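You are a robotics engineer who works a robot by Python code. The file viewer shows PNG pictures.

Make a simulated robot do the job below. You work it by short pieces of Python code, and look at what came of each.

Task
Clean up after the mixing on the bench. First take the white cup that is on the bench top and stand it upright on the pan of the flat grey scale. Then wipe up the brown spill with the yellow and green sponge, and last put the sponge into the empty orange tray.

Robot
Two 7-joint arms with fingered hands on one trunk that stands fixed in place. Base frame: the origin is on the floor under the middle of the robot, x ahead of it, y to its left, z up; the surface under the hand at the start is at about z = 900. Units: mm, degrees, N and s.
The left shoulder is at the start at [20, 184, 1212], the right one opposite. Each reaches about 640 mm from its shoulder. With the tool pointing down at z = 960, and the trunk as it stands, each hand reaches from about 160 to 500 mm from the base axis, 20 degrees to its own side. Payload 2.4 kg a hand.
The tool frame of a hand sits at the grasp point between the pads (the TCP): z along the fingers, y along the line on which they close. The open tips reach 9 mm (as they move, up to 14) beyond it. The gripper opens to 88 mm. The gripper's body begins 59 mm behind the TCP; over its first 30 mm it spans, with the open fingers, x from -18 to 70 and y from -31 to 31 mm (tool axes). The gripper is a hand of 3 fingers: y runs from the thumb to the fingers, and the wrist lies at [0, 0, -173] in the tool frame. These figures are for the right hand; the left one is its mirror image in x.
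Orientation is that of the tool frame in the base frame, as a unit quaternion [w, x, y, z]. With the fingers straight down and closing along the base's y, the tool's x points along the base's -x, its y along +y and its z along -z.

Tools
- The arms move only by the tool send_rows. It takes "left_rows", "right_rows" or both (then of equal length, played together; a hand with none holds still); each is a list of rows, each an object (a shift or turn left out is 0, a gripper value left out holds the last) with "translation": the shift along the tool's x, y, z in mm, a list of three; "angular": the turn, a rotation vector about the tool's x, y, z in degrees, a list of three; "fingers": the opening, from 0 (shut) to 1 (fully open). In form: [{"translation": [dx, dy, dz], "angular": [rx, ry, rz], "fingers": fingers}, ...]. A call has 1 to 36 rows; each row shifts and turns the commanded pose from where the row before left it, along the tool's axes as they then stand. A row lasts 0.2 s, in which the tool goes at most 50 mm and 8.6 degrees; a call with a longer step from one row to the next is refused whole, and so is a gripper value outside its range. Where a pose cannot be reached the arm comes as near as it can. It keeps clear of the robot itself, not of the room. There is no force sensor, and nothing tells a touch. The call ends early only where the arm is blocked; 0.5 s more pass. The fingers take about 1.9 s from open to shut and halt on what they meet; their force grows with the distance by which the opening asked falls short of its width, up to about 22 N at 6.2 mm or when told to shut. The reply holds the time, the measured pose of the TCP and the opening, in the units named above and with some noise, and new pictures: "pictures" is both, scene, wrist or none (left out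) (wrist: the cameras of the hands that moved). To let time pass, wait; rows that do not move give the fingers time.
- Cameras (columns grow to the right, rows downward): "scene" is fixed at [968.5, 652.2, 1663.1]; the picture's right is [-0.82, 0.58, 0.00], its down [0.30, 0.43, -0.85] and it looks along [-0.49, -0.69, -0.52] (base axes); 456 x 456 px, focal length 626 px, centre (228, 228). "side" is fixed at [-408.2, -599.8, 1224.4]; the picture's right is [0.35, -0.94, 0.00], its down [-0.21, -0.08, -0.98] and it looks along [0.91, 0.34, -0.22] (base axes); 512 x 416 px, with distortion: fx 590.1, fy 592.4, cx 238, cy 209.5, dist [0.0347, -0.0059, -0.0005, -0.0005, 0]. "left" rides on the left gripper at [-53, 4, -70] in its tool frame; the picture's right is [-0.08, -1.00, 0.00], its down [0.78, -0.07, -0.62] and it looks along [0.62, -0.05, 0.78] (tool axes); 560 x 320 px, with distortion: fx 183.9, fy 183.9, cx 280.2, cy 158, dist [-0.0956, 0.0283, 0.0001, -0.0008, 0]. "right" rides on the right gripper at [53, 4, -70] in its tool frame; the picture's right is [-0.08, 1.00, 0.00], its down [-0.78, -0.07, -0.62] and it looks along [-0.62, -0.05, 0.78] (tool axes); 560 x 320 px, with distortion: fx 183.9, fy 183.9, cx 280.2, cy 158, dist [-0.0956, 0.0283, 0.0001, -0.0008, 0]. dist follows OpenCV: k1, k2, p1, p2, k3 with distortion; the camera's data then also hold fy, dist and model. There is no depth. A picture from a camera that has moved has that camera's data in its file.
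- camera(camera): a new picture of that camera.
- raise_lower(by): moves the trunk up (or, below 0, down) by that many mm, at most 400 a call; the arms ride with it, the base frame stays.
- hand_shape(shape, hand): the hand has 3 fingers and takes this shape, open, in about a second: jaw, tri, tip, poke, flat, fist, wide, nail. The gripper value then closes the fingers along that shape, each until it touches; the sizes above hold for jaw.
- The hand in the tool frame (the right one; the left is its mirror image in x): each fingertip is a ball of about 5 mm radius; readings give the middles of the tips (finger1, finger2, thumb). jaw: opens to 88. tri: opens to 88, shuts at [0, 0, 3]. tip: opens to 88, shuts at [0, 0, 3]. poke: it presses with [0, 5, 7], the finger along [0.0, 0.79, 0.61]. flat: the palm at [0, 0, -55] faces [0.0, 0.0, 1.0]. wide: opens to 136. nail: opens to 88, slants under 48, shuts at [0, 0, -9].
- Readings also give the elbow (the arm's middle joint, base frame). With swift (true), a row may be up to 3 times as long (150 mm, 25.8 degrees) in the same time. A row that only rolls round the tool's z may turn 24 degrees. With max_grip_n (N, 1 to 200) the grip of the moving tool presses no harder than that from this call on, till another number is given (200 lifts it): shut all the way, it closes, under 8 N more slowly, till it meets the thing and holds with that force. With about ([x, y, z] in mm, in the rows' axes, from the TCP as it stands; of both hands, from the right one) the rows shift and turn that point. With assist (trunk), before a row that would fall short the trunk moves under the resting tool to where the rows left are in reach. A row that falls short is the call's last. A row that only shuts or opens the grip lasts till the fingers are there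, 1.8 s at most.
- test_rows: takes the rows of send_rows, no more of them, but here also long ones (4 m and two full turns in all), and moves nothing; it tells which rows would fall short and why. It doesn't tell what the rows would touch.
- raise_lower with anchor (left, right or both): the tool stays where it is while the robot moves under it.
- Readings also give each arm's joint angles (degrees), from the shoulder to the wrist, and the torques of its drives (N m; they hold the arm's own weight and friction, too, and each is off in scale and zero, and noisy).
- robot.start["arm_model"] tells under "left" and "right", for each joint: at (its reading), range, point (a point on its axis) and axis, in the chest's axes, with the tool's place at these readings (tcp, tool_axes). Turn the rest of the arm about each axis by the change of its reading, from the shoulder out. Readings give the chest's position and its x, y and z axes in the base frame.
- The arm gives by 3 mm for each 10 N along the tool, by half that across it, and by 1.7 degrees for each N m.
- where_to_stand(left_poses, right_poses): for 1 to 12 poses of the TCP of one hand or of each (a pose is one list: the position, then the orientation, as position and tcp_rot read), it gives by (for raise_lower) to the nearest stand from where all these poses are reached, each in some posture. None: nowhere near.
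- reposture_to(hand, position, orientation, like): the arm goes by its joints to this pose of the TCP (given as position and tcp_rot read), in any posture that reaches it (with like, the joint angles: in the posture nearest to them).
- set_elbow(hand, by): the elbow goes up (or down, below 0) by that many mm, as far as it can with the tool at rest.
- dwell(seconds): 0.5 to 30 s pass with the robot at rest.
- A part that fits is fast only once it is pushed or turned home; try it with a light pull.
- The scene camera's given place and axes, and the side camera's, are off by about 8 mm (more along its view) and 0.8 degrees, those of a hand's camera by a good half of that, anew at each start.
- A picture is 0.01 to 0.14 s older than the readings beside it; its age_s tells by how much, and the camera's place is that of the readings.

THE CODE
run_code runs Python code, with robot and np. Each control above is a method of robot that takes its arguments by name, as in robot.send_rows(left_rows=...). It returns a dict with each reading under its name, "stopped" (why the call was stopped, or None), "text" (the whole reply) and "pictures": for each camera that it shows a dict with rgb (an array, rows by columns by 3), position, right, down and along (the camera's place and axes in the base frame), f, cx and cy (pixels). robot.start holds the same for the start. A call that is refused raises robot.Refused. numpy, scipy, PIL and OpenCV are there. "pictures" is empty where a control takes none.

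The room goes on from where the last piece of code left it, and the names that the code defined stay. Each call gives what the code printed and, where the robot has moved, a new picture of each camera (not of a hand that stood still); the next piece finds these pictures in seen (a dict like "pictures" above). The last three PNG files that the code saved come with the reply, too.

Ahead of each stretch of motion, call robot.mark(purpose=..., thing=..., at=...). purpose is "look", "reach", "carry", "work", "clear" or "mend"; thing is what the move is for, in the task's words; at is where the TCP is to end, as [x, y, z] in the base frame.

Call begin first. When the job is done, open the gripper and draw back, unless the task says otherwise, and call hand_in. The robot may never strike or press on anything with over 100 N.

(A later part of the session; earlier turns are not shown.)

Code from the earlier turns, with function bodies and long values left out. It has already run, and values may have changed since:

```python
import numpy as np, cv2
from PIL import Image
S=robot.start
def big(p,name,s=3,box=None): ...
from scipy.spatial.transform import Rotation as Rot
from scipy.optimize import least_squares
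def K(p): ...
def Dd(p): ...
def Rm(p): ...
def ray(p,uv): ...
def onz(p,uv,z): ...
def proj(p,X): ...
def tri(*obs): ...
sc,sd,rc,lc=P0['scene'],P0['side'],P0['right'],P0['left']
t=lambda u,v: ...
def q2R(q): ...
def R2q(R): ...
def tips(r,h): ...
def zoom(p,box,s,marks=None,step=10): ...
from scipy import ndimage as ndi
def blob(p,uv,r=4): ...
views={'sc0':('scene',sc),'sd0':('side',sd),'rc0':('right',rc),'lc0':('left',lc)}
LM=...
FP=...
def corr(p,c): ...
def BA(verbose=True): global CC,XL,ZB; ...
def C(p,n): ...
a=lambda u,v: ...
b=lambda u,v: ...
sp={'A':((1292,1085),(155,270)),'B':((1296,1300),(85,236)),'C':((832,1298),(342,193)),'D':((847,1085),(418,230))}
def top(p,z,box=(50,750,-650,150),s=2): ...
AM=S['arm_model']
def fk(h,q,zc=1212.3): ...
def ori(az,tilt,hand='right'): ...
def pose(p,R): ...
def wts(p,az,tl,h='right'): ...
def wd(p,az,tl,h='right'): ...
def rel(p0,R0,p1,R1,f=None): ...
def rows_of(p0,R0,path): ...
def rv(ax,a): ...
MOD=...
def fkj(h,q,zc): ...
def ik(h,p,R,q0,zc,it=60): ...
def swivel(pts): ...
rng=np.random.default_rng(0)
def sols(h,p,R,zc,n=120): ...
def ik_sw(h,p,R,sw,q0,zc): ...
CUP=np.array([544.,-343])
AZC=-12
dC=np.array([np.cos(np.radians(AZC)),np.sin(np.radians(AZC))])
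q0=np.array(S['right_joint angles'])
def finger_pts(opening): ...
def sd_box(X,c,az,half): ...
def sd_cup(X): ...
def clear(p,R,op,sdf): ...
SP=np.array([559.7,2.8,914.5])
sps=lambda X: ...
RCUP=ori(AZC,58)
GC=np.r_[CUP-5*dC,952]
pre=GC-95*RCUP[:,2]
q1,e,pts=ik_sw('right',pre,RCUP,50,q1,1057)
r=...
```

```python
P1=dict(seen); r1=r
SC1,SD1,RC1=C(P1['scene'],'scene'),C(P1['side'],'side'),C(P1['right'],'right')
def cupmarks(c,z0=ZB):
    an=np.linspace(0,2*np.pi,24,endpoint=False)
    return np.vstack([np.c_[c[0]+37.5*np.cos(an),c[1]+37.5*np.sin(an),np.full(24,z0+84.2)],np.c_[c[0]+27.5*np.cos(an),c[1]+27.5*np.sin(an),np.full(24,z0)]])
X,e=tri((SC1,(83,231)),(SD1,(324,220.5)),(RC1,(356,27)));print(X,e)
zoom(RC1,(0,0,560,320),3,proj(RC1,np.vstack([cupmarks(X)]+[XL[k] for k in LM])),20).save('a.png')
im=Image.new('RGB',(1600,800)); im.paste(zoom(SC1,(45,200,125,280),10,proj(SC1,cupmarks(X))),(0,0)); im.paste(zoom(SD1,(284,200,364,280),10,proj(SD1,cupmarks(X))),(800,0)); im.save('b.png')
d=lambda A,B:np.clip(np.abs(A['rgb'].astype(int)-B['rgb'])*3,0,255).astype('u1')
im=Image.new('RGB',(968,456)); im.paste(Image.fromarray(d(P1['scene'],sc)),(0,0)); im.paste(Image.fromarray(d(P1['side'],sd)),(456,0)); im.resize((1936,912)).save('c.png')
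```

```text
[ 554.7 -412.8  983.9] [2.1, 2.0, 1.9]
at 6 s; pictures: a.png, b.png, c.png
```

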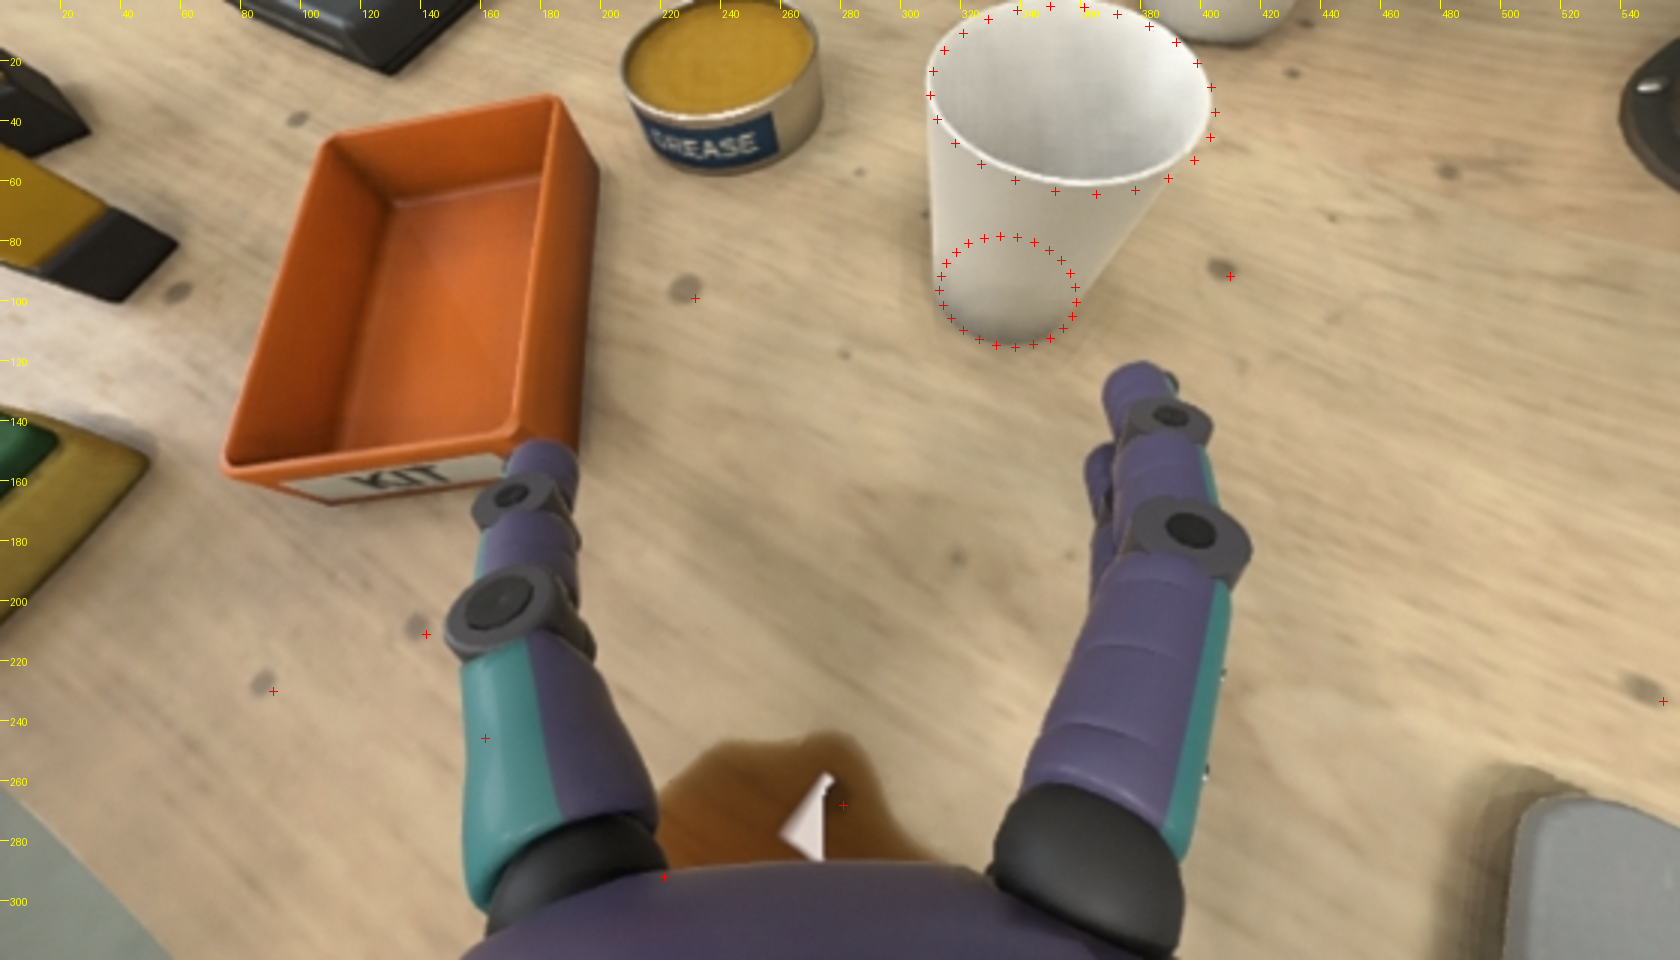

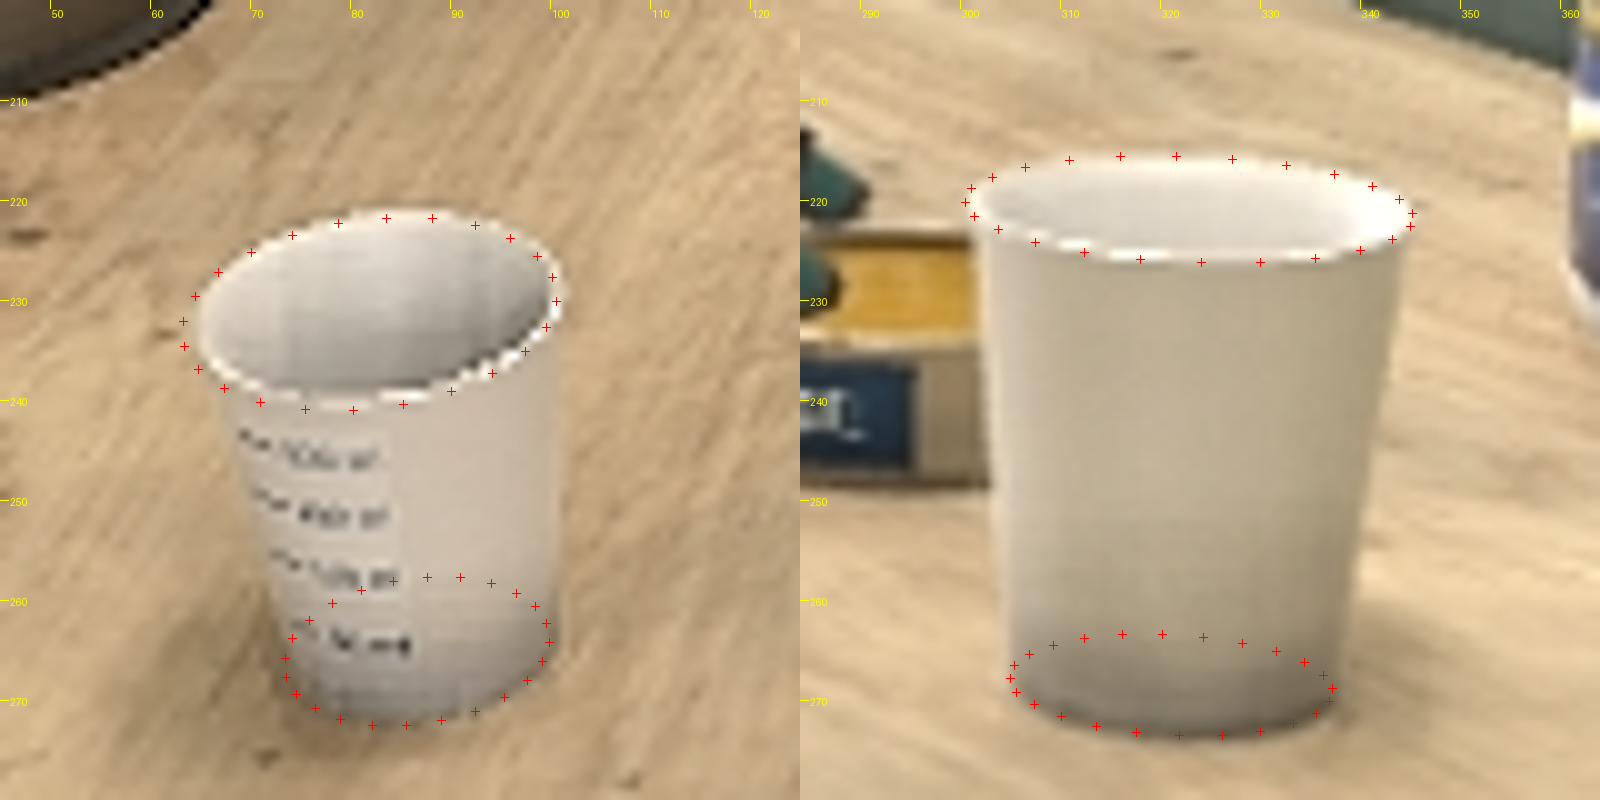

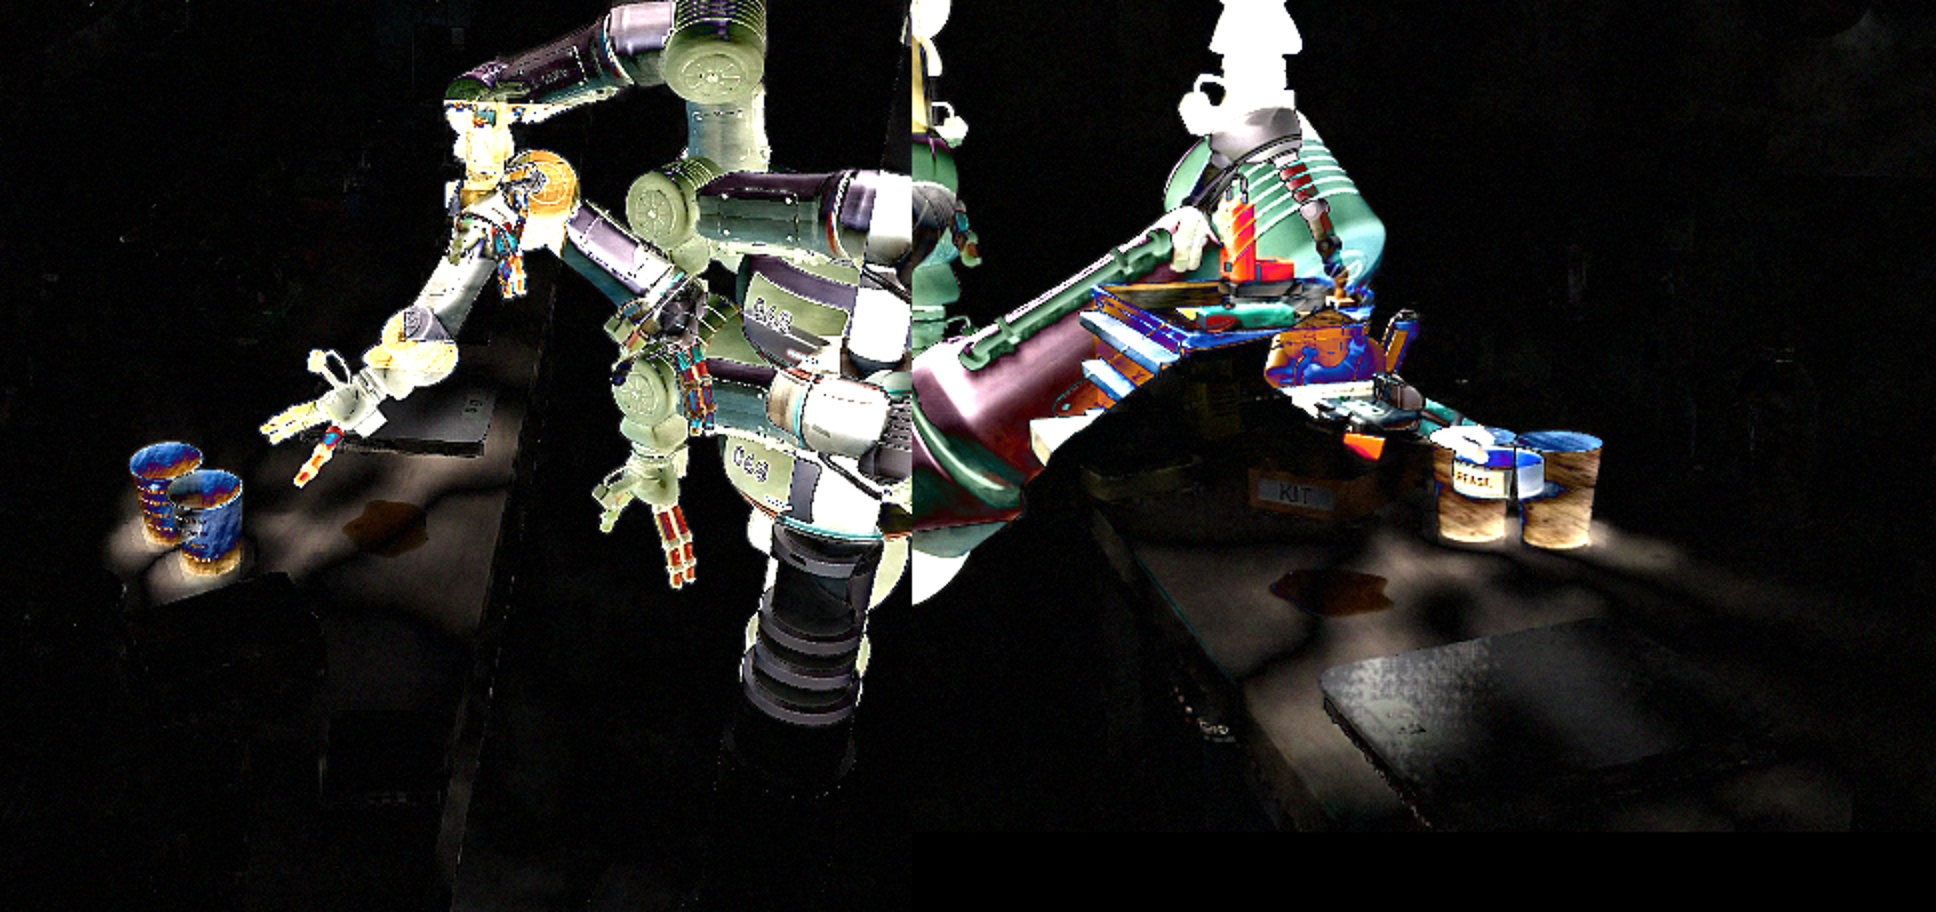

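```python
views['rc1']=('right',P1['right'])
for k,uv in {'k2':t(262,684),'k3':t(417,626),'k9':t(685,289),'k5':t(1221,268),'k4':t(1643,690)}.items():
    b_=blob(P1['right'],uv,8); print(k,np.array(b_)-uv); LM[k]['rc1']=b_
FP['trB']={'sc0':a(820,768),'sd0':b(594,264),'rc0':(140+1070/5,100+458/5),'rc1':t(226,466)}
FP['trC']={'sc0':a(152,985),'sd0':b(850,160),'rc0':t(1013,677),'rc1':t(327,139)}
FP['trD']={'sc0':a(10,718),'sd0':b(1119,197),'rc0':t(906,675),'rc1':t(554,98)}
BA()
SC1,SD1,RC1=C(P1['scene'],'scene'),C(P1['side'],'side'),C(P1['right'],'right')
print(tri((SC1,(83,231)),(SD1,(323,220.7))))
rim=[t(927,82),t(1210,105),t(1085,184),t(1000,166),t(1165,168),t(960,25),t(1175,35)]
for z in(981,983,985):
    Q=np.array([onz(RC1,u,z)[:2] for u in rim]); s=least_squares(lambda x:np.linalg.norm(Q-x[:2],axis=1)-x[2],[555,-413,37]); print(z,s.x,s.fun)
print(onz(RC1,t(1015,345),ZB))
T1=tips(r1,'right')
im=Image.new('RGB',(1600,800)); im.paste(zoom(SC1,(115,175,195,255),10,proj(SC1,T1)),(0,0)); im.paste(zoom(SD1,(230,170,310,250),10,proj(SD1,T1)),(800,0)); im.save('b.png')
```

```text
k2 [ 0.3 -0.2]
k3 [0.1 0.1]
k9 [0.1 0.3]
k5 [0.6 0.4]
k4 [0.5 0.2]
  res trB rc1 [-0.1  0.9]
  res known sc0 [ 282.5   47.1 1147.4] [-0.3 -1.1]
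cost 12.907497406315779 ZB 899.3669614598272 +- 1.1073731817706272
scene [-1.16, -4.16, 10.28, -0.13, -0.93, -0.32]
side [6.03, 3.43, 2.14, -0.02, -0.48, 0.17]
right [1.2, -0.44, 0.07, 0.19, -0.2, 0.25]
left [-0.27, 0.1, -0.03, 0.04, 0.0, -0.01]
k1 [ 297.4 -305.2  899.4]
k2 [ 474.8 -106.   899.4]
k3 [ 480.7 -166.7  899.4]
k4 [ 361.6 -544.3  899.4]
k5 [ 537.6 -501.5  899.4]
k6 [ 440.9 -187.4  899.4]
k7 [ 395.3 -300.   899.4]
k8 [ 388.2 -241.8  899.4]
k9 [ 592.1 -286.4  899.4]
button [ 119.9 -450.6  919.6]
cuptop [ 546.8 -340.6  983.8]
dispA [ 188.2 -399.5  917.5]
dispB [ 171.6 -382.7  917.2]
bcorner [771.2 282.  899.1]
trB [ 539.3 -130.5  938.7]
trC [ 689.7 -152.3  939.2]
trD [ 676.6 -254.1  938.1]
(array([ 555.1, -411.3,  983.9]), [0.4, 0.4])
981 [ 558.7 -415.    38.2] [ 0.1 -0.3 -0.   0.1  0.1 -0.2  0.3]
983 [ 556.2 -413.3   37.4] [ 0.1 -0.3 -0.   0.1  0.1 -0.2  0.3]
985 [ 553.7 -411.5   36.7] [ 0.1 -0.3 -0.   0.1  0.1 -0.2  0.3]
[ 527.  -406.   899.4]
at 6 s; pictures: b.png
```

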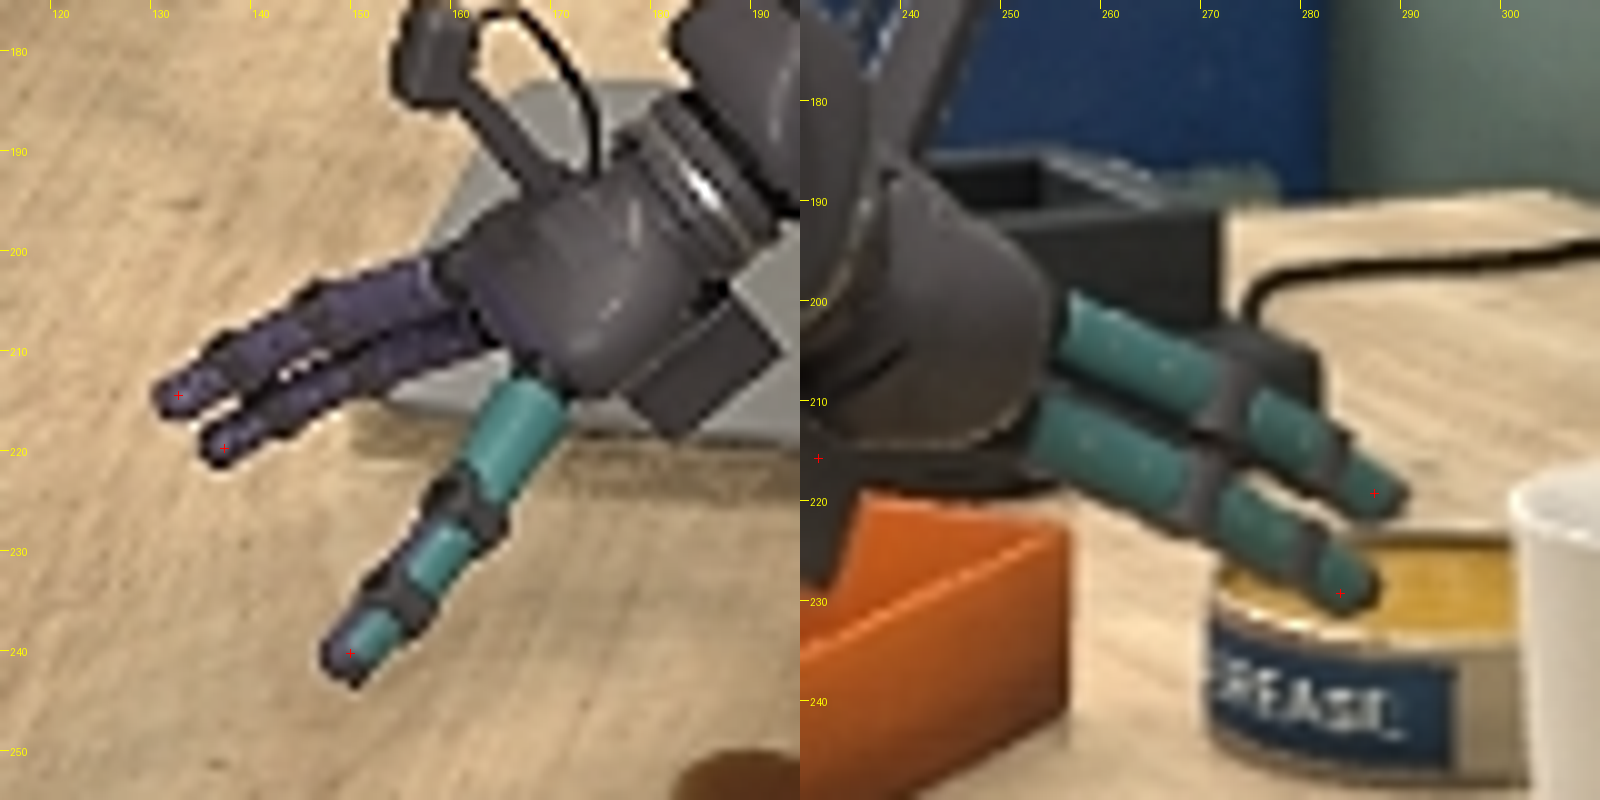

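```python
from scipy.interpolate import CubicSpline, PchipInterpolator
print('box',[(onp:=None) or (lambda o,d,R,p:(R.T@(o-p))+(R.T@d)*((-12-(R.T@(o-p))[1])/(R.T@d)[1]))(*ray(SC1,u),q2R(r1['right_tcp_rot']),np.array(r1['right_position'])) for u in[(177,214.5),(183,219),(193,210),(188,204)]])
def spline(W,n,ease=(True,True),wa=3.):
    """W rows: x,y,z,az,tilt -> n samples (without the first), eased"""
    W=np.array(W,float); sc_=np.array([1,1,1,wa,wa]+[0]*(W.shape[1]-5))
    s=np.r_[0,np.cumsum(np.linalg.norm(np.diff(W,axis=0)*sc_,axis=1))]
    f=PchipInterpolator(s,W); ss=np.linspace(0,s[-1],400); L=np.r_[0,np.cumsum(np.linalg.norm(np.diff(f(ss),axis=0)*sc_,axis=1))]
    u=(np.arange(n)+.5)/n; v=np.ones(n)
    if ease[0]: v=np.minimum(v,.15+u/.25)
    if ease[1]: v=np.minimum(v,.1+(1-u)/.35)
    return f(np.interp(np.cumsum(v)/v.sum()*L[-1],L,ss))
CMD={'right':(pre.copy(),RCUP.copy()),'left':None}; CUR=np.r_[pre,AZC,58]
def mkrows(Q,f=None,h='right'):
    path=[(q[:3],ori(q[3],q[4],h))+(() if f is None else (f[i],)) for i,q in enumerate(Q)]
    return rows_of(*CMD[h],path),path
def brief(r,h='right'):
    print('t',r['t'],'stopped',r['stopped'],'pos',r[h+'_position'],'cmd',CMD[h][0],'roterr',np.degrees(Rot.from_matrix(CMD[h][1].T@q2R(r[h+'_tcp_rot'])).as_rotvec()),'open',r[h+'_opening'],'tips',r[h+'_fingertips'],'\n q',r[h+'_joint angles'],'tq',r[h+'_joint torques'],'elbow',r[h+'_elbow'],'chest',r['chest position'])
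    for k in r:
        if 'short' in k: print(k,r[k])
def go(Q,f=None,**kw):
    global CUR
    rows,path=mkrows(Q,f)
    tr=robot.test_rows(right_rows=rows)['text']
    if 'would fall short' in tr: print(tr); raise RuntimeError('short')
    r=robot.send_rows(right_rows=rows,**kw); CMD['right']=(np.array(path[-1][0]),path[-1][1]); CUR=np.array(Q[-1][:5]); brief(r); return r
CUP=np.array([555.,-412]); AZC=-28; dC=np.array([np.cos(np.radians(AZC)),np.sin(np.radians(AZC))])
GC=np.r_[CUP-5*dC,953]; zt=ori(AZC,58)[:,2]
Q=spline([CUR,np.r_[GC-58*zt,AZC+2,58],np.r_[GC-30*zt,AZC,58],np.r_[GC,AZC,58]],10)
cl=[min(c[0] for c in clear(q[:3],ori(q[3],q[4]),88,sd_cup)) for q in Q]; print(Q,cl)
if min(cl)>2:
    robot.mark(purpose='reach',thing='white cup',at=[float(v) for v in GC])
    r=go(Q)
```

```text
box [array([-19. , -12. , -68.1]), array([-37.1, -12. , -71.4]), array([-35.4, -12. , -98.9]), array([-16. , -12. , -98.8])]
[[ 462.5 -330.4 1002.2  -13.3   58. ]
 [ 468.  -341.4 1001.2  -15.9   58. ]
 [ 476.8 -355.4  998.3  -19.2   58. ]
 [ 487.3 -368.5  993.7  -22.2   58. ]
 [ 499.5 -380.3  987.7  -24.8   58. ]
 [ 513.1 -390.3  980.1  -26.8   58. ]
 [ 527.4 -397.3  969.4  -28.    58. ]
 [ 539.3 -403.6  961.   -28.    58. ]
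 [ 547.  -407.8  955.5  -28.    58. ]
 [ 550.6 -409.7  953.   -28.    58. ]] [63.4, 57.5, 49.1, 39.8, 30.1, 20.6, 13.3, 9.6, 5.6, 3.4]
t 8.4 stopped None pos [551.6, -409.8, 953.4] cmd [ 550.6 -409.7  953. ] roterr [ 0.2 -0.   0.2] open 88.4 tips [[8.2, 49.3, 3.8], [-8.4, 48.3, 4.1], [0.2, -50.0, 3.3]] 
 q [115.9, 32.7, 18.3, 55.8, 78.3, 20.6, -11.3] tq [6.91, -2.07, 1.33, -2.04, -0.08, -0.08, -0.08] elbow [216.9, -306.8, 1123.2] chest [-0.3, -0.5, 1055.3]
at 8 s; pictures: scene, right, side
```

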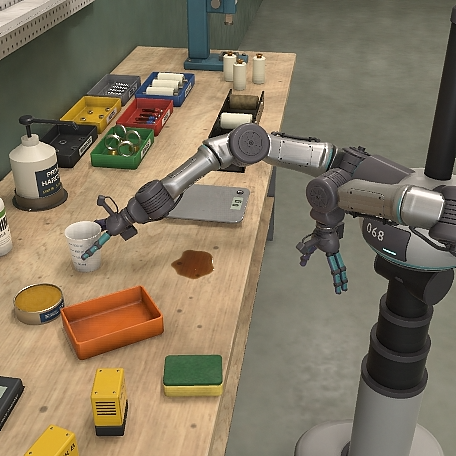

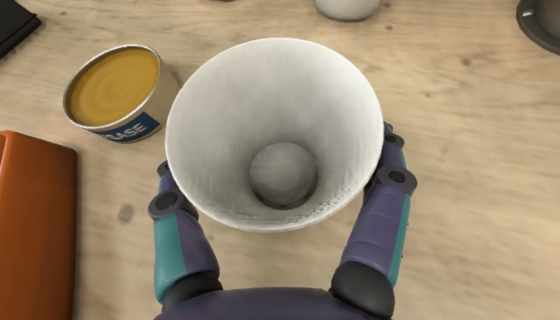

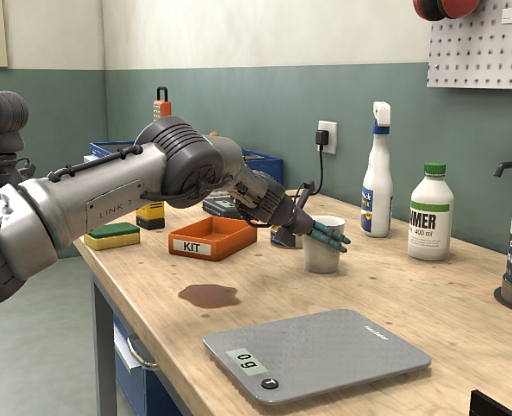

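```python
P2=dict(seen); r2=r
r=robot.send_rows(right_rows=[{'fingers':0.0}],max_grip_n=8); brief(r)
```

```text
t 10.1 stopped None pos [551.5, -409.6, 953.6] cmd [ 550.6 -409.7  953. ] roterr [ 0.2 -0.   0.2] open 63.1 tips [[8.6, 35.9, 3.8], [-7.3, 34.5, 3.6], [-0.4, -38.6, 2.9]] 
 q [116.0, 32.7, 18.3, 55.9, 78.1, 20.6, -11.2] tq [7.15, -1.73, 1.22, -2.0, -0.12, -0.06, -0.04] elbow [216.9, -306.8, 1123.2] chest [-0.4, -0.5, 1055.3]
at 10 s; pictures: scene, right, side
```

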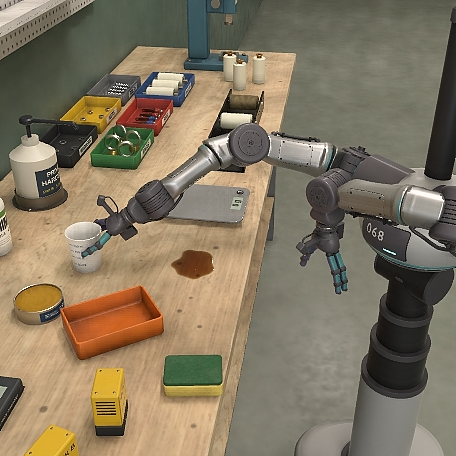

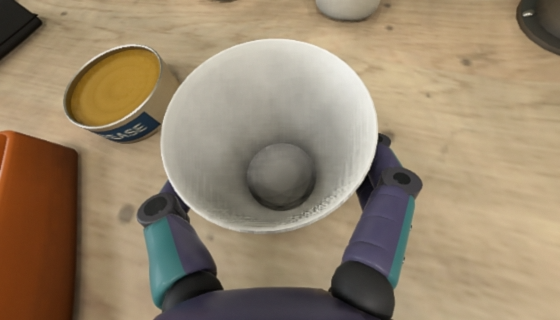

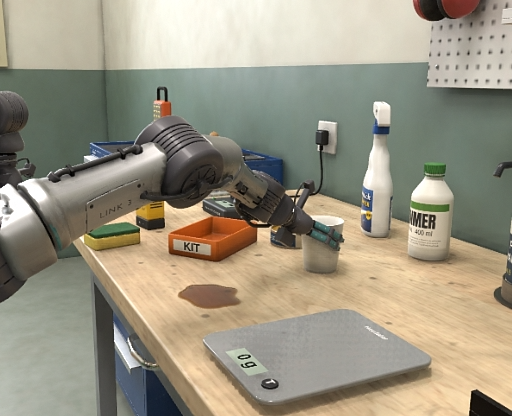

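```python
P3=dict(seen); r3=r
qn=np.array(r['right_joint angles']); print('swivel now',swivel(fkj('right',qn,1055.3)[2]),'before',swivel(fkj('right',r1['right_joint angles'],1055.3)[2]))
SCL=np.array([230.,-480])
for az in(-15,-28,-40):
    for sw in(30,50,70):
        d_=np.array([np.cos(np.radians(az)),np.sin(np.radians(az))])
        q,e,pts=ik_sw('right',np.r_[SCL-5*d_,971],ori(az,58),sw,[150,60,0,125,20,40,30],1055.3); print(az,sw,q.round(),round(e,1),pts[3],pts[5])
for az in(-15,-28,-40):
    d_=np.array([np.cos(np.radians(az)),np.sin(np.radians(az))]); G=np.r_[SCL-5*d_,971]
    Q=spline([CUR,np.r_[GC[:2]+[-4,1],975,AZC,58],np.r_[GC[:2]+[-50,-8],1008,AZC,58],np.r_[G[:2]+[50,10],1012,az,58],np.r_[G[:2]+[4,1],992,az,58],np.r_[G[:2],980,az,58]],16)
    print(az,robot.test_rows(right_rows=mkrows(Q)[0])['text'])
top(C(P3['scene'],'scene'),917.4,(50,400,-650,-300),3).save('b.png')
```

```text
swivel now 30.44885443982801 before 47.58307827007303
-15 30 [170.  29. -74. 124. -79.  51. 121.] 0.2 [  61.2 -321.4 1248.9] [  83.5 -440.7 1062.6]
-15 50 [170.  29. -74. 124. -79.  51. 121.] 0.3 [  61.2 -321.4 1248.9] [  83.6 -440.7 1062.6]
-15 70 [170.  29. -74. 124. -79.  51. 121.] 0.4 [  61.2 -321.5 1248.9] [  83.8 -440.7 1062.5]
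-28 30 [170.  25. -69. 132. -57.  45. 112.] 0.2 [  64.9 -306.8 1257.7] [  96.1 -408.7 1062.6]
-28 50 [170.  25. -69. 132. -57.  45. 112.] 0.4 [  64.9 -306.9 1257.7] [  96.2 -408.7 1062.5]
-28 70 [170.  25. -69. 132. -57.  45. 112.] 0.5 [  64.9 -306.9 1257.6] [  96.3 -408.7 1062.4]
-40 30 [170.  22. -62. 137. -32.  41. 100.] 0.3 [  68.7 -296.6 1262.7] [ 113.9 -382.4 1062.5]
-40 50 [170.  22. -62. 137. -32.  41. 100.] 0.4 [  68.7 -296.8 1262.6] [ 114.  -382.3 1062.3]
-40 70 [170.  22. -62. 137. -31.  41. 100.] 0.6 [  68.7 -297.  1262.5] [ 114.1 -382.3 1062.2]
-15 every row is in reach
right fingertips at the last pose, as now bent (base frame): [[223.0, -515.0, 984.0], [215.0, -512.0, 971.0], [237.0, -442.0, 978.0]]
-28 every row is in reach
right fingertips at the last pose, as now bent (base frame): [[215.0, -513.0, 985.0], [208.0, -508.0, 971.0], [246.0, -444.0, 978.0]]
-40 every row is in reach
right fingertips at the last pose, as now bent (base frame): [[209.0, -509.0, 985.0], [203.0, -503.0, 971.0], [253.0, -448.0, 978.0]]
at 10 s; pictures: scene, side, b.png
```

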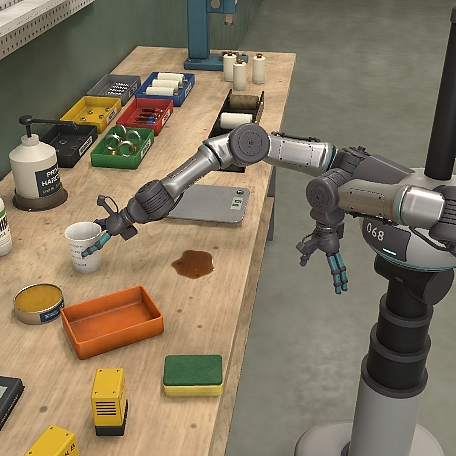

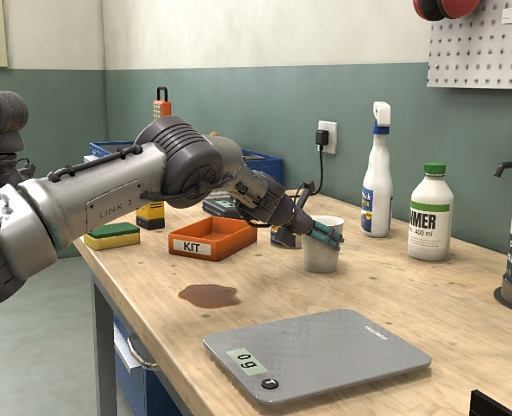

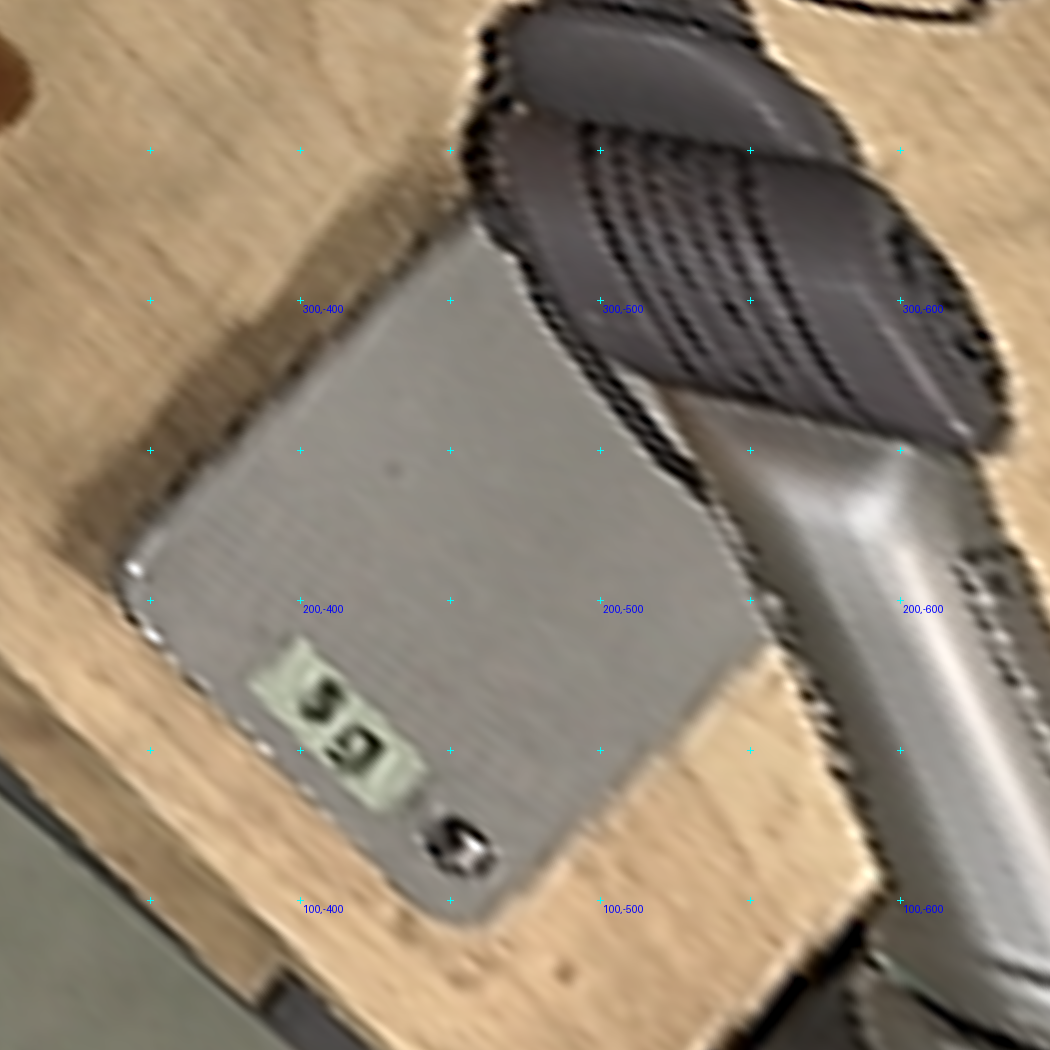

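```python
SCL=np.array([232.,-481]); AZS=-33
d_=np.array([np.cos(np.radians(AZS)),np.sin(np.radians(AZS))]); GS=np.r_[SCL-5*d_,953+18.]
Q=spline([CUR,np.r_[GC[:2]+[-4,1],975,AZC,58],np.r_[GC[:2]+[-50,-8],1008,AZC,58],np.r_[GS[:2]+[50,10],1012,AZS,58],np.r_[GS[:2]+[4,1],992,AZS,58],np.r_[GS[:2],979,AZS,58]],17)
robot.mark(purpose='carry',thing='white cup onto the pan of the grey scale',at=[float(v) for v in GS])
r=go(Q)
```

```text
t 14.0 stopped None pos [228.6, -477.7, 979.2] cmd [ 227.8 -478.3  979. ] roterr [0.1 0.3 0.1] open 58.7 tips [[7.8, 35.2, 2.6], [-7.4, 32.2, 4.5], [0.8, -35.7, 2.9]] 
 q [160.6, 18.3, -68.3, 133.3, -51.7, 49.5, 119.9] tq [2.66, -3.72, -0.35, -1.47, 0.1, 0.16, -0.07] elbow [103.6, -282.8, 1258.6] chest [-0.4, -0.6, 1055.1]
at 14 s; pictures: scene, right, side
```

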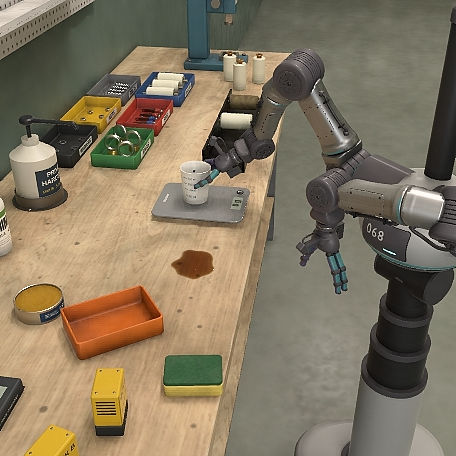

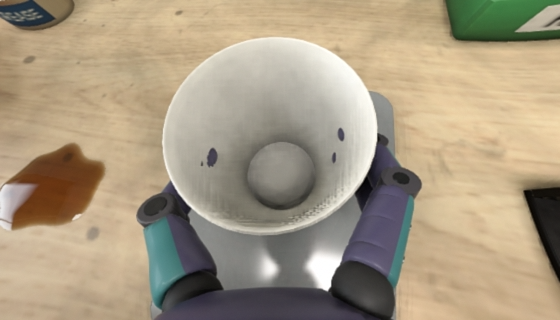

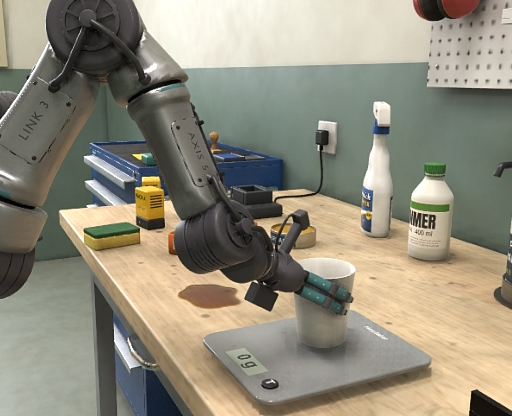

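```python
P4=dict(seen); r4=r
r=go(np.array([np.r_[GS[:2],z,AZS,58] for z in(975,972,970.6)]),pictures='both')
Pp=r['pictures']
zoom(Pp['side'],(200,240,440,410),6,proj(C(Pp['side'],'side'),cupmarks(SCL+[1,1],917.4))).save('a.png')
```

```text
t 15.0 stopped None pos [229.2, -478.9, 971.3] cmd [ 227.8 -478.3  970.6] roterr [0.1 0.3 0.1] open 58.6 tips [[7.8, 35.2, 2.6], [-7.4, 32.2, 4.5], [0.8, -35.7, 2.9]] 
 q [153.7, 17.7, -69.1, 133.3, -51.1, 55.7, 123.1] tq [2.41, -3.06, -0.81, -0.67, -0.14, -0.18, -0.04] elbow [125.4, -278.0, 1251.4] chest [-0.6, -0.3, 1055.1]
Traceback (most recent call last):
  File "code18", line 5, in <module>
    zoom(Pp['side'],(200,240,440,410),6,proj(C(Pp['side'],'side'),cupmarks(SCL+[1,1],917.4))).save('a.png')
         ~~^^^^^^^^
KeyError: 'side'
at 15 s; pictures: scene, right, side
```

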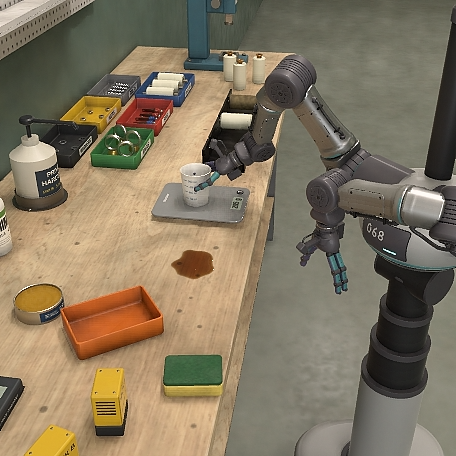

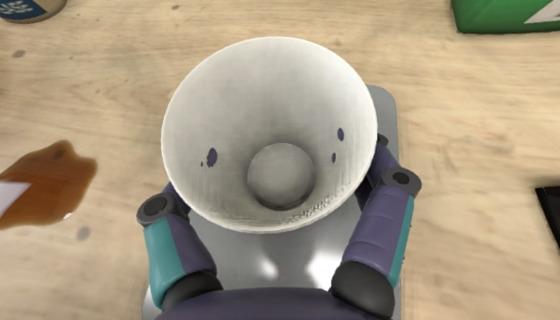

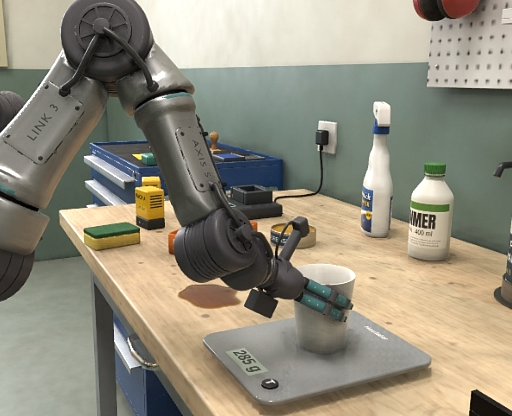

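```python
P5=dict(seen); r5=r
SC5,SD5=C(P5['scene'],'scene'),C(P5['side'],'side')
for k,(u,v) in sp.items(): print('sponge',k,*tri((SC5,a(*u)),(SD5,b(*v))))
CMD['left']=(np.array(r['left_position']),q2R(r['left_tcp_rot']))
LP=np.array([270.,190,1000])
def lrows(n,n0=0,n1=None,to=LP):
    n1=n1 or n; p0,R0=CMD['left']; u=np.clip((np.arange(1,n+1)-n0)/(n1-n0),0,1); u=u*u*(3-2*u)
    return rows_of(p0,R0,[(p0+(to-p0)*s,R0) for s in u])
for az,tl,g in[(-10,50,[546,16,921]),(-12,52,[546,16,921]),(-15,55,[546,16,921]),(-18,58,[546,16,921]),(-5,50,[546,16,921])]:
    g=np.array(g,float)
    Q=spline([CUR,np.r_[GS[:2]+[-8,6],1020,AZS,58],np.r_[260,-400,1060,-25,56],np.r_[420,-170,1020,az,tl],np.r_[g+[-20,-15,50],az,tl],np.r_[g,az,tl]],24)
    rows,_=mkrows(Q); print(az,tl,wd(g,az,tl),robot.test_rows(right_rows=rows,left_rows=lrows(24,0,12))['text'])
```

```text
sponge A [507.3   6.5 930.8] [1.0, 1.0]
sponge B [541.4  55.2 928.8] [1.0, 1.0]
sponge C [616.3   3.  930.8] [0.0, 0.0]
sponge D [582.  -46.  931.1] [0.9, 0.9]
-10 50 454.0 every row is in reach
left fingertips at the last pose, as now bent (base frame): [[277.0, 239.0, 998.0], [261.0, 239.0, 998.0], [269.0, 140.0, 998.0]]
right fingertips at the last pose, as now bent (base frame): [[547.0, -20.0, 925.0], [538.0, -16.0, 912.0], [554.0, 51.0, 919.0]]
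-12 52 454.0 every row is in reach
left fingertips at the last pose, as now bent (base frame): [[277.0, 239.0, 998.0], [261.0, 239.0, 998.0], [269.0, 140.0, 998.0]]
right fingertips at the last pose, as now bent (base frame): [[545.0, -20.0, 926.0], [537.0, -16.0, 912.0], [555.0, 51.0, 919.0]]
-15 55 455.0 every row is in reach
left fingertips at the last pose, as now bent (base frame): [[277.0, 239.0, 998.0], [261.0, 239.0, 998.0], [269.0, 140.0, 998.0]]
right fingertips at the last pose, as now bent (base frame): [[543.0, -20.0, 926.0], [536.0, -16.0, 912.0], [557.0, 50.0, 919.0]]
-18 58 458.0 every row is in reach
left fingertips at the last pose, as now bent (base frame): [[277.0, 239.0, 998.0], [261.0, 239.0, 998.0], [269.0, 140.0, 998.0]]
right fingertips at the last pose, as now bent (base frame): [[542.0, -20.0, 926.0], [535.0, -15.0, 912.0], [560.0, 49.0, 919.0]]
-5 50 447.0 every row is in reach
left fingertips at the last pose, as now bent (base frame): [[277.0, 239.0, 998.0], [261.0, 239.0, 998.0], [269.0, 140.0, 998.0]]
right fingertips at the last pose, as now bent (base frame): [[550.0, -20.0, 925.0], [541.0, -17.0, 913.0], [551.0, 51.0, 919.0]]
at 15 s; pictures: scene, side
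```

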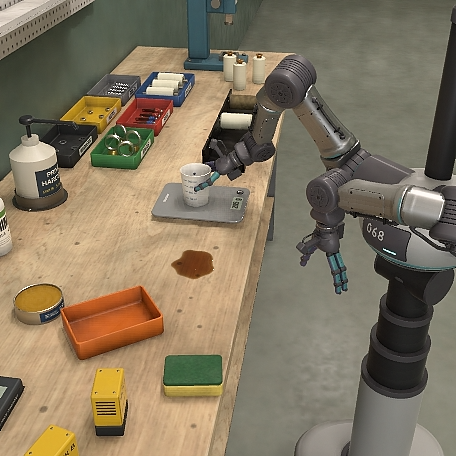

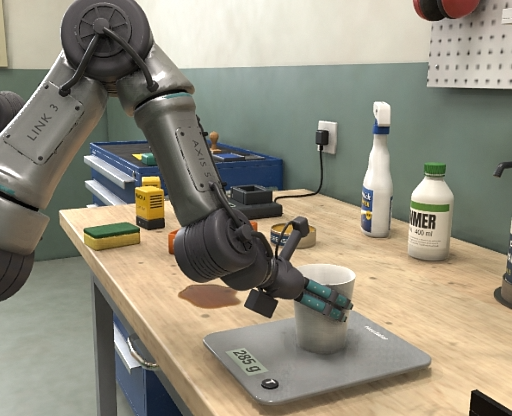

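```python
CUP=SCL+[1,-1]
def sd_cup2(X): return sd_cup(X-[0,0,18])
g=np.array([547.,16,921]); AZP,TLP=-14,54
Q1=spline([CUR,np.r_[GS[:2]+[-12,8],1020,AZS,58],np.r_[240,-435,1052,-29,57]],6,ease=(True,False))
Q2=spline([Q1[-1],np.r_[295,-345,1055,-22,56],np.r_[420,-160,1020,AZP,TLP],np.r_[g+[-45,-22,68],AZP,TLP],np.r_[g+[-25,2,48],AZP,TLP]],17,ease=(False,True))
Q=np.vstack([Q1,Q2]); print([min(c[0] for c in clear(q[:3],ori(q[3],q[4]),120,sd_cup2)) for q in Q[:10]],np.linalg.norm(np.diff(Q[:,:3],axis=0),axis=1))
robot.mark(purpose='clear',thing='white cup',at=[float(v) for v in Q1[-1,:3]])
r=robot.hand_shape(shape='wide',hand='right'); brief(r)
```

```text
[11.6, 19.0, 31.0, 33.6, 36.1, 41.9, 44.1, 47.8, 67.4, 95.8] [19.9 19.9 19.4 19.2 19.2 36.8 36.9 37.2 37.3 37.3 37.4 37.5 37.6 37.7
 37.7 37.7 37.7 32.3 25.9 19.5 13.3  6.9]
t 15.9 stopped None pos [229.0, -479.5, 971.2] cmd [ 227.8 -478.3  970.6] roterr [0.1 0.1 0.1] open 131.7 tips [[8.0, 69.7, -9.9], [-7.9, 70.0, -10.4], [1.1, -72.4, -12.9]] 
 q [153.6, 17.8, -69.1, 133.3, -51.0, 55.8, 123.1] tq [3.16, -3.65, -0.64, -1.26, 0.07, 0.16, -0.05] elbow [125.2, -280.3, 1248.1] chest [-0.5, -0.5, 1055.1]
at 16 s; pictures: scene, right, side
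```

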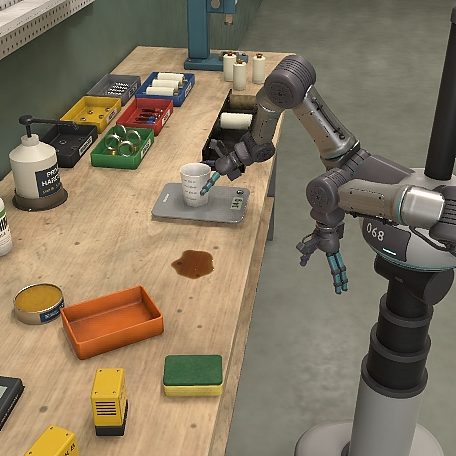

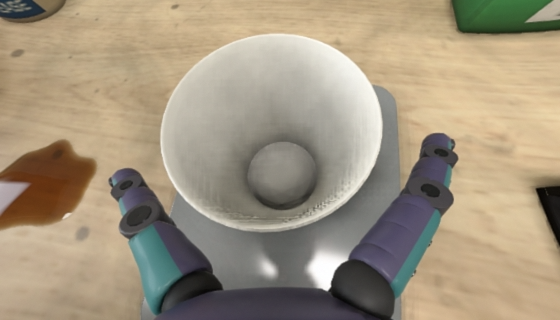

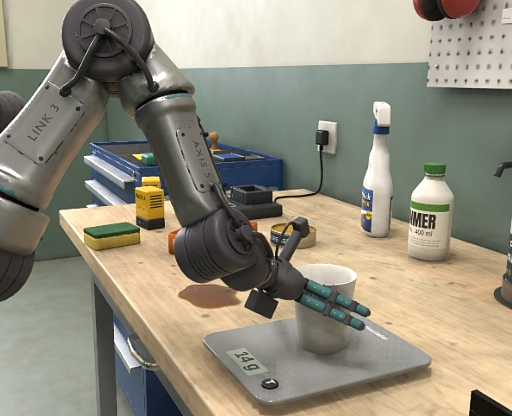

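```python
Q1=spline([CUR,np.r_[GS[:2]+[-10,7],1012,AZS,58],np.r_[225,-455,1045,-31,57]],4,ease=(True,False))
robot.mark(purpose='clear',thing='white cup',at=[float(v) for v in Q1[-1,:3]])
r=go(Q1,f=[1.]*4)
Q2=spline([CUR,np.r_[285,-360,1055,-23,56],np.r_[420,-160,1020,AZP,TLP],np.r_[g+[-45,-22,68],AZP,TLP],np.r_[g+[-25,2,48],AZP,TLP]],19)
n=len(Q2); f=np.interp(np.arange(n),[0,4,12],[1,1,.82])
rows,path=mkrows(Q2,f); lr=lrows(n,0,9)
tr_=robot.test_rows(right_rows=rows,left_rows=lr)['text']; print(tr_)
if 'would fall short' not in tr_:
    robot.mark(purpose='reach',thing='yellow and green sponge',at=[float(v) for v in g])
    r=robot.send_rows(right_rows=rows,left_rows=lr); CMD['right']=(np.array(path[-1][0]),path[-1][1]); CUR=Q2[-1].copy(); CMD['left']=(LP,CMD['left'][1]); brief(r); print(r['left_position'])
```

```text
t 17.2 stopped None pos [224.0, -454.0, 1044.2] cmd [ 225. -455. 1045.] roterr [-0.3  0.1 -0.1] open 135.8 tips [[7.6, 73.2, -14.1], [-8.0, 72.7, -14.1], [-0.2, -73.1, -14.0]] 
 q [153.7, -1.8, -80.2, 134.7, -70.9, 57.7, 147.9] tq [3.38, -2.4, -1.07, -1.61, 0.1, 0.09, -0.07] elbow [127.4, -204.9, 1268.8] chest [-0.6, -0.6, 1055.2]
every row is in reach
left fingertips at the last pose, as now bent (base frame): [[277.0, 239.0, 998.0], [261.0, 239.0, 998.0], [269.0, 140.0, 998.0]]
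right fingertips at the last pose, as now bent (base frame): [[498.0, -52.0, 984.0], [489.0, -49.0, 971.0], [528.0, 91.0, 977.0]]
t 21.6 stopped None pos [522.3, 18.0, 968.9] cmd [522.  18. 969.] roterr [-0.1  0.1  0. ] open 110.7 tips [[7.9, 60.0, -4.2], [-8.4, 60.8, -3.7], [0.2, -61.2, -4.6]] 
 q [116.4, -19.4, 36.7, 53.3, 91.3, 52.1, 3.2] tq [7.51, 1.57, 0.56, -1.7, -0.26, -0.07, -0.01] elbow [226.5, -89.4, 1135.5] chest [0.5, 0.1, 1057.3]
[267.9, 190.3, 1001.2]
at 22 s; pictures: scene, right, left, side
```

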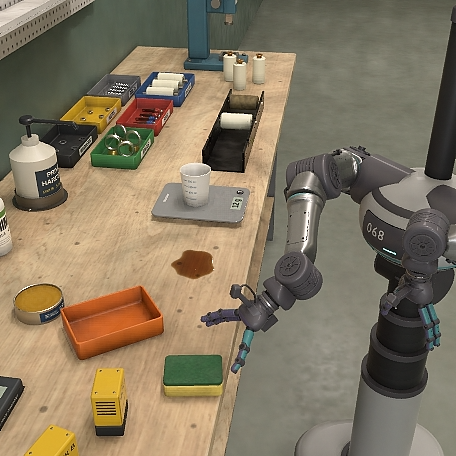

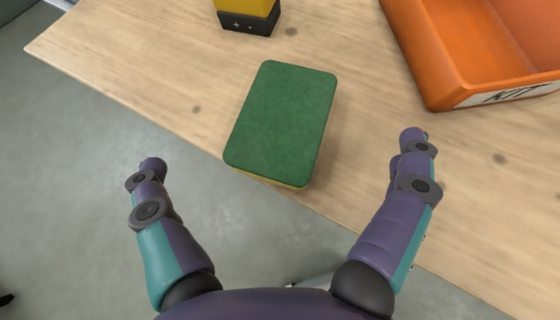

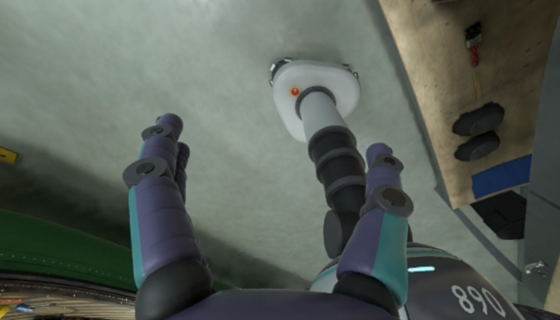

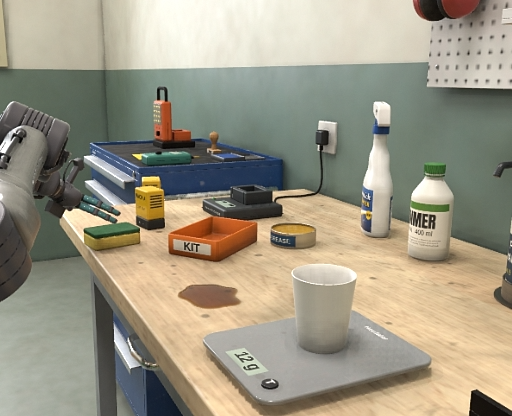

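```python
P6=dict(seen); r6=r
RC6,SC6,SD6=C(P6['right'],'right'),C(P6['scene'],'scene'),C(P6['side'],'side')
def green(p,z,box):
    im=p['rgb'].astype(int); m=(im[...,1]>im[...,0]+12)&(im[...,1]>im[...,2]+8)
    mm=np.zeros_like(m); mm[box[1]:box[3],box[0]:box[2]]=True; m=ndi.binary_fill_holes(m&mm)
    l,n=ndi.label(m); m=l==(np.argmax(np.bincount(l.ravel())[1:])+1)
    c=max(cv2.findContours(m.astype('u1'),cv2.RETR_EXTERNAL,cv2.CHAIN_APPROX_NONE)[0],key=len)[:,0]+.5
    return np.array([onz(p,u,z)[:2] for u in c])
for z in(928,930.5,933): print(z,cv2.minAreaRect(green(RC6,z,(210,50,345,200)).astype('f4')))
print(cv2.minAreaRect(green(SC6,930.5,(155,345,230,400)).astype('f4')))
print('k2',onz(RC6,blob(P6['right'],(499,158),9),ZB),XL['k2'])
zoom(RC6,(100,0,520,240),4,proj(RC6,[XL['k2'],XL['k3'],XL['trB'],XL['bcorner']]),20).save('a.png')
top(RC6,930.5,(460,660,-80,120),5).save('c.png')
```

```text
928 ((561.5123291015625, 5.047401428222656), (64.62015533447266, 95.51021575927734), 55.17365264892578)
930.5 ((560.1805419921875, 5.319099426269531), (63.31698989868164, 93.58409118652344), 55.17363739013672)
933 ((558.8487548828125, 5.5907440185546875), (62.01382064819336, 91.657958984375), 55.17362976074219)
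((563.2514038085938, 6.482383728027344), (66.00165557861328, 92.88131713867188), 53.940677642822266)
k2 [ 480.4 -165.4  899.4] [ 474.8 -106.   899.4]
at 22 s; pictures: a.png, c.png
```

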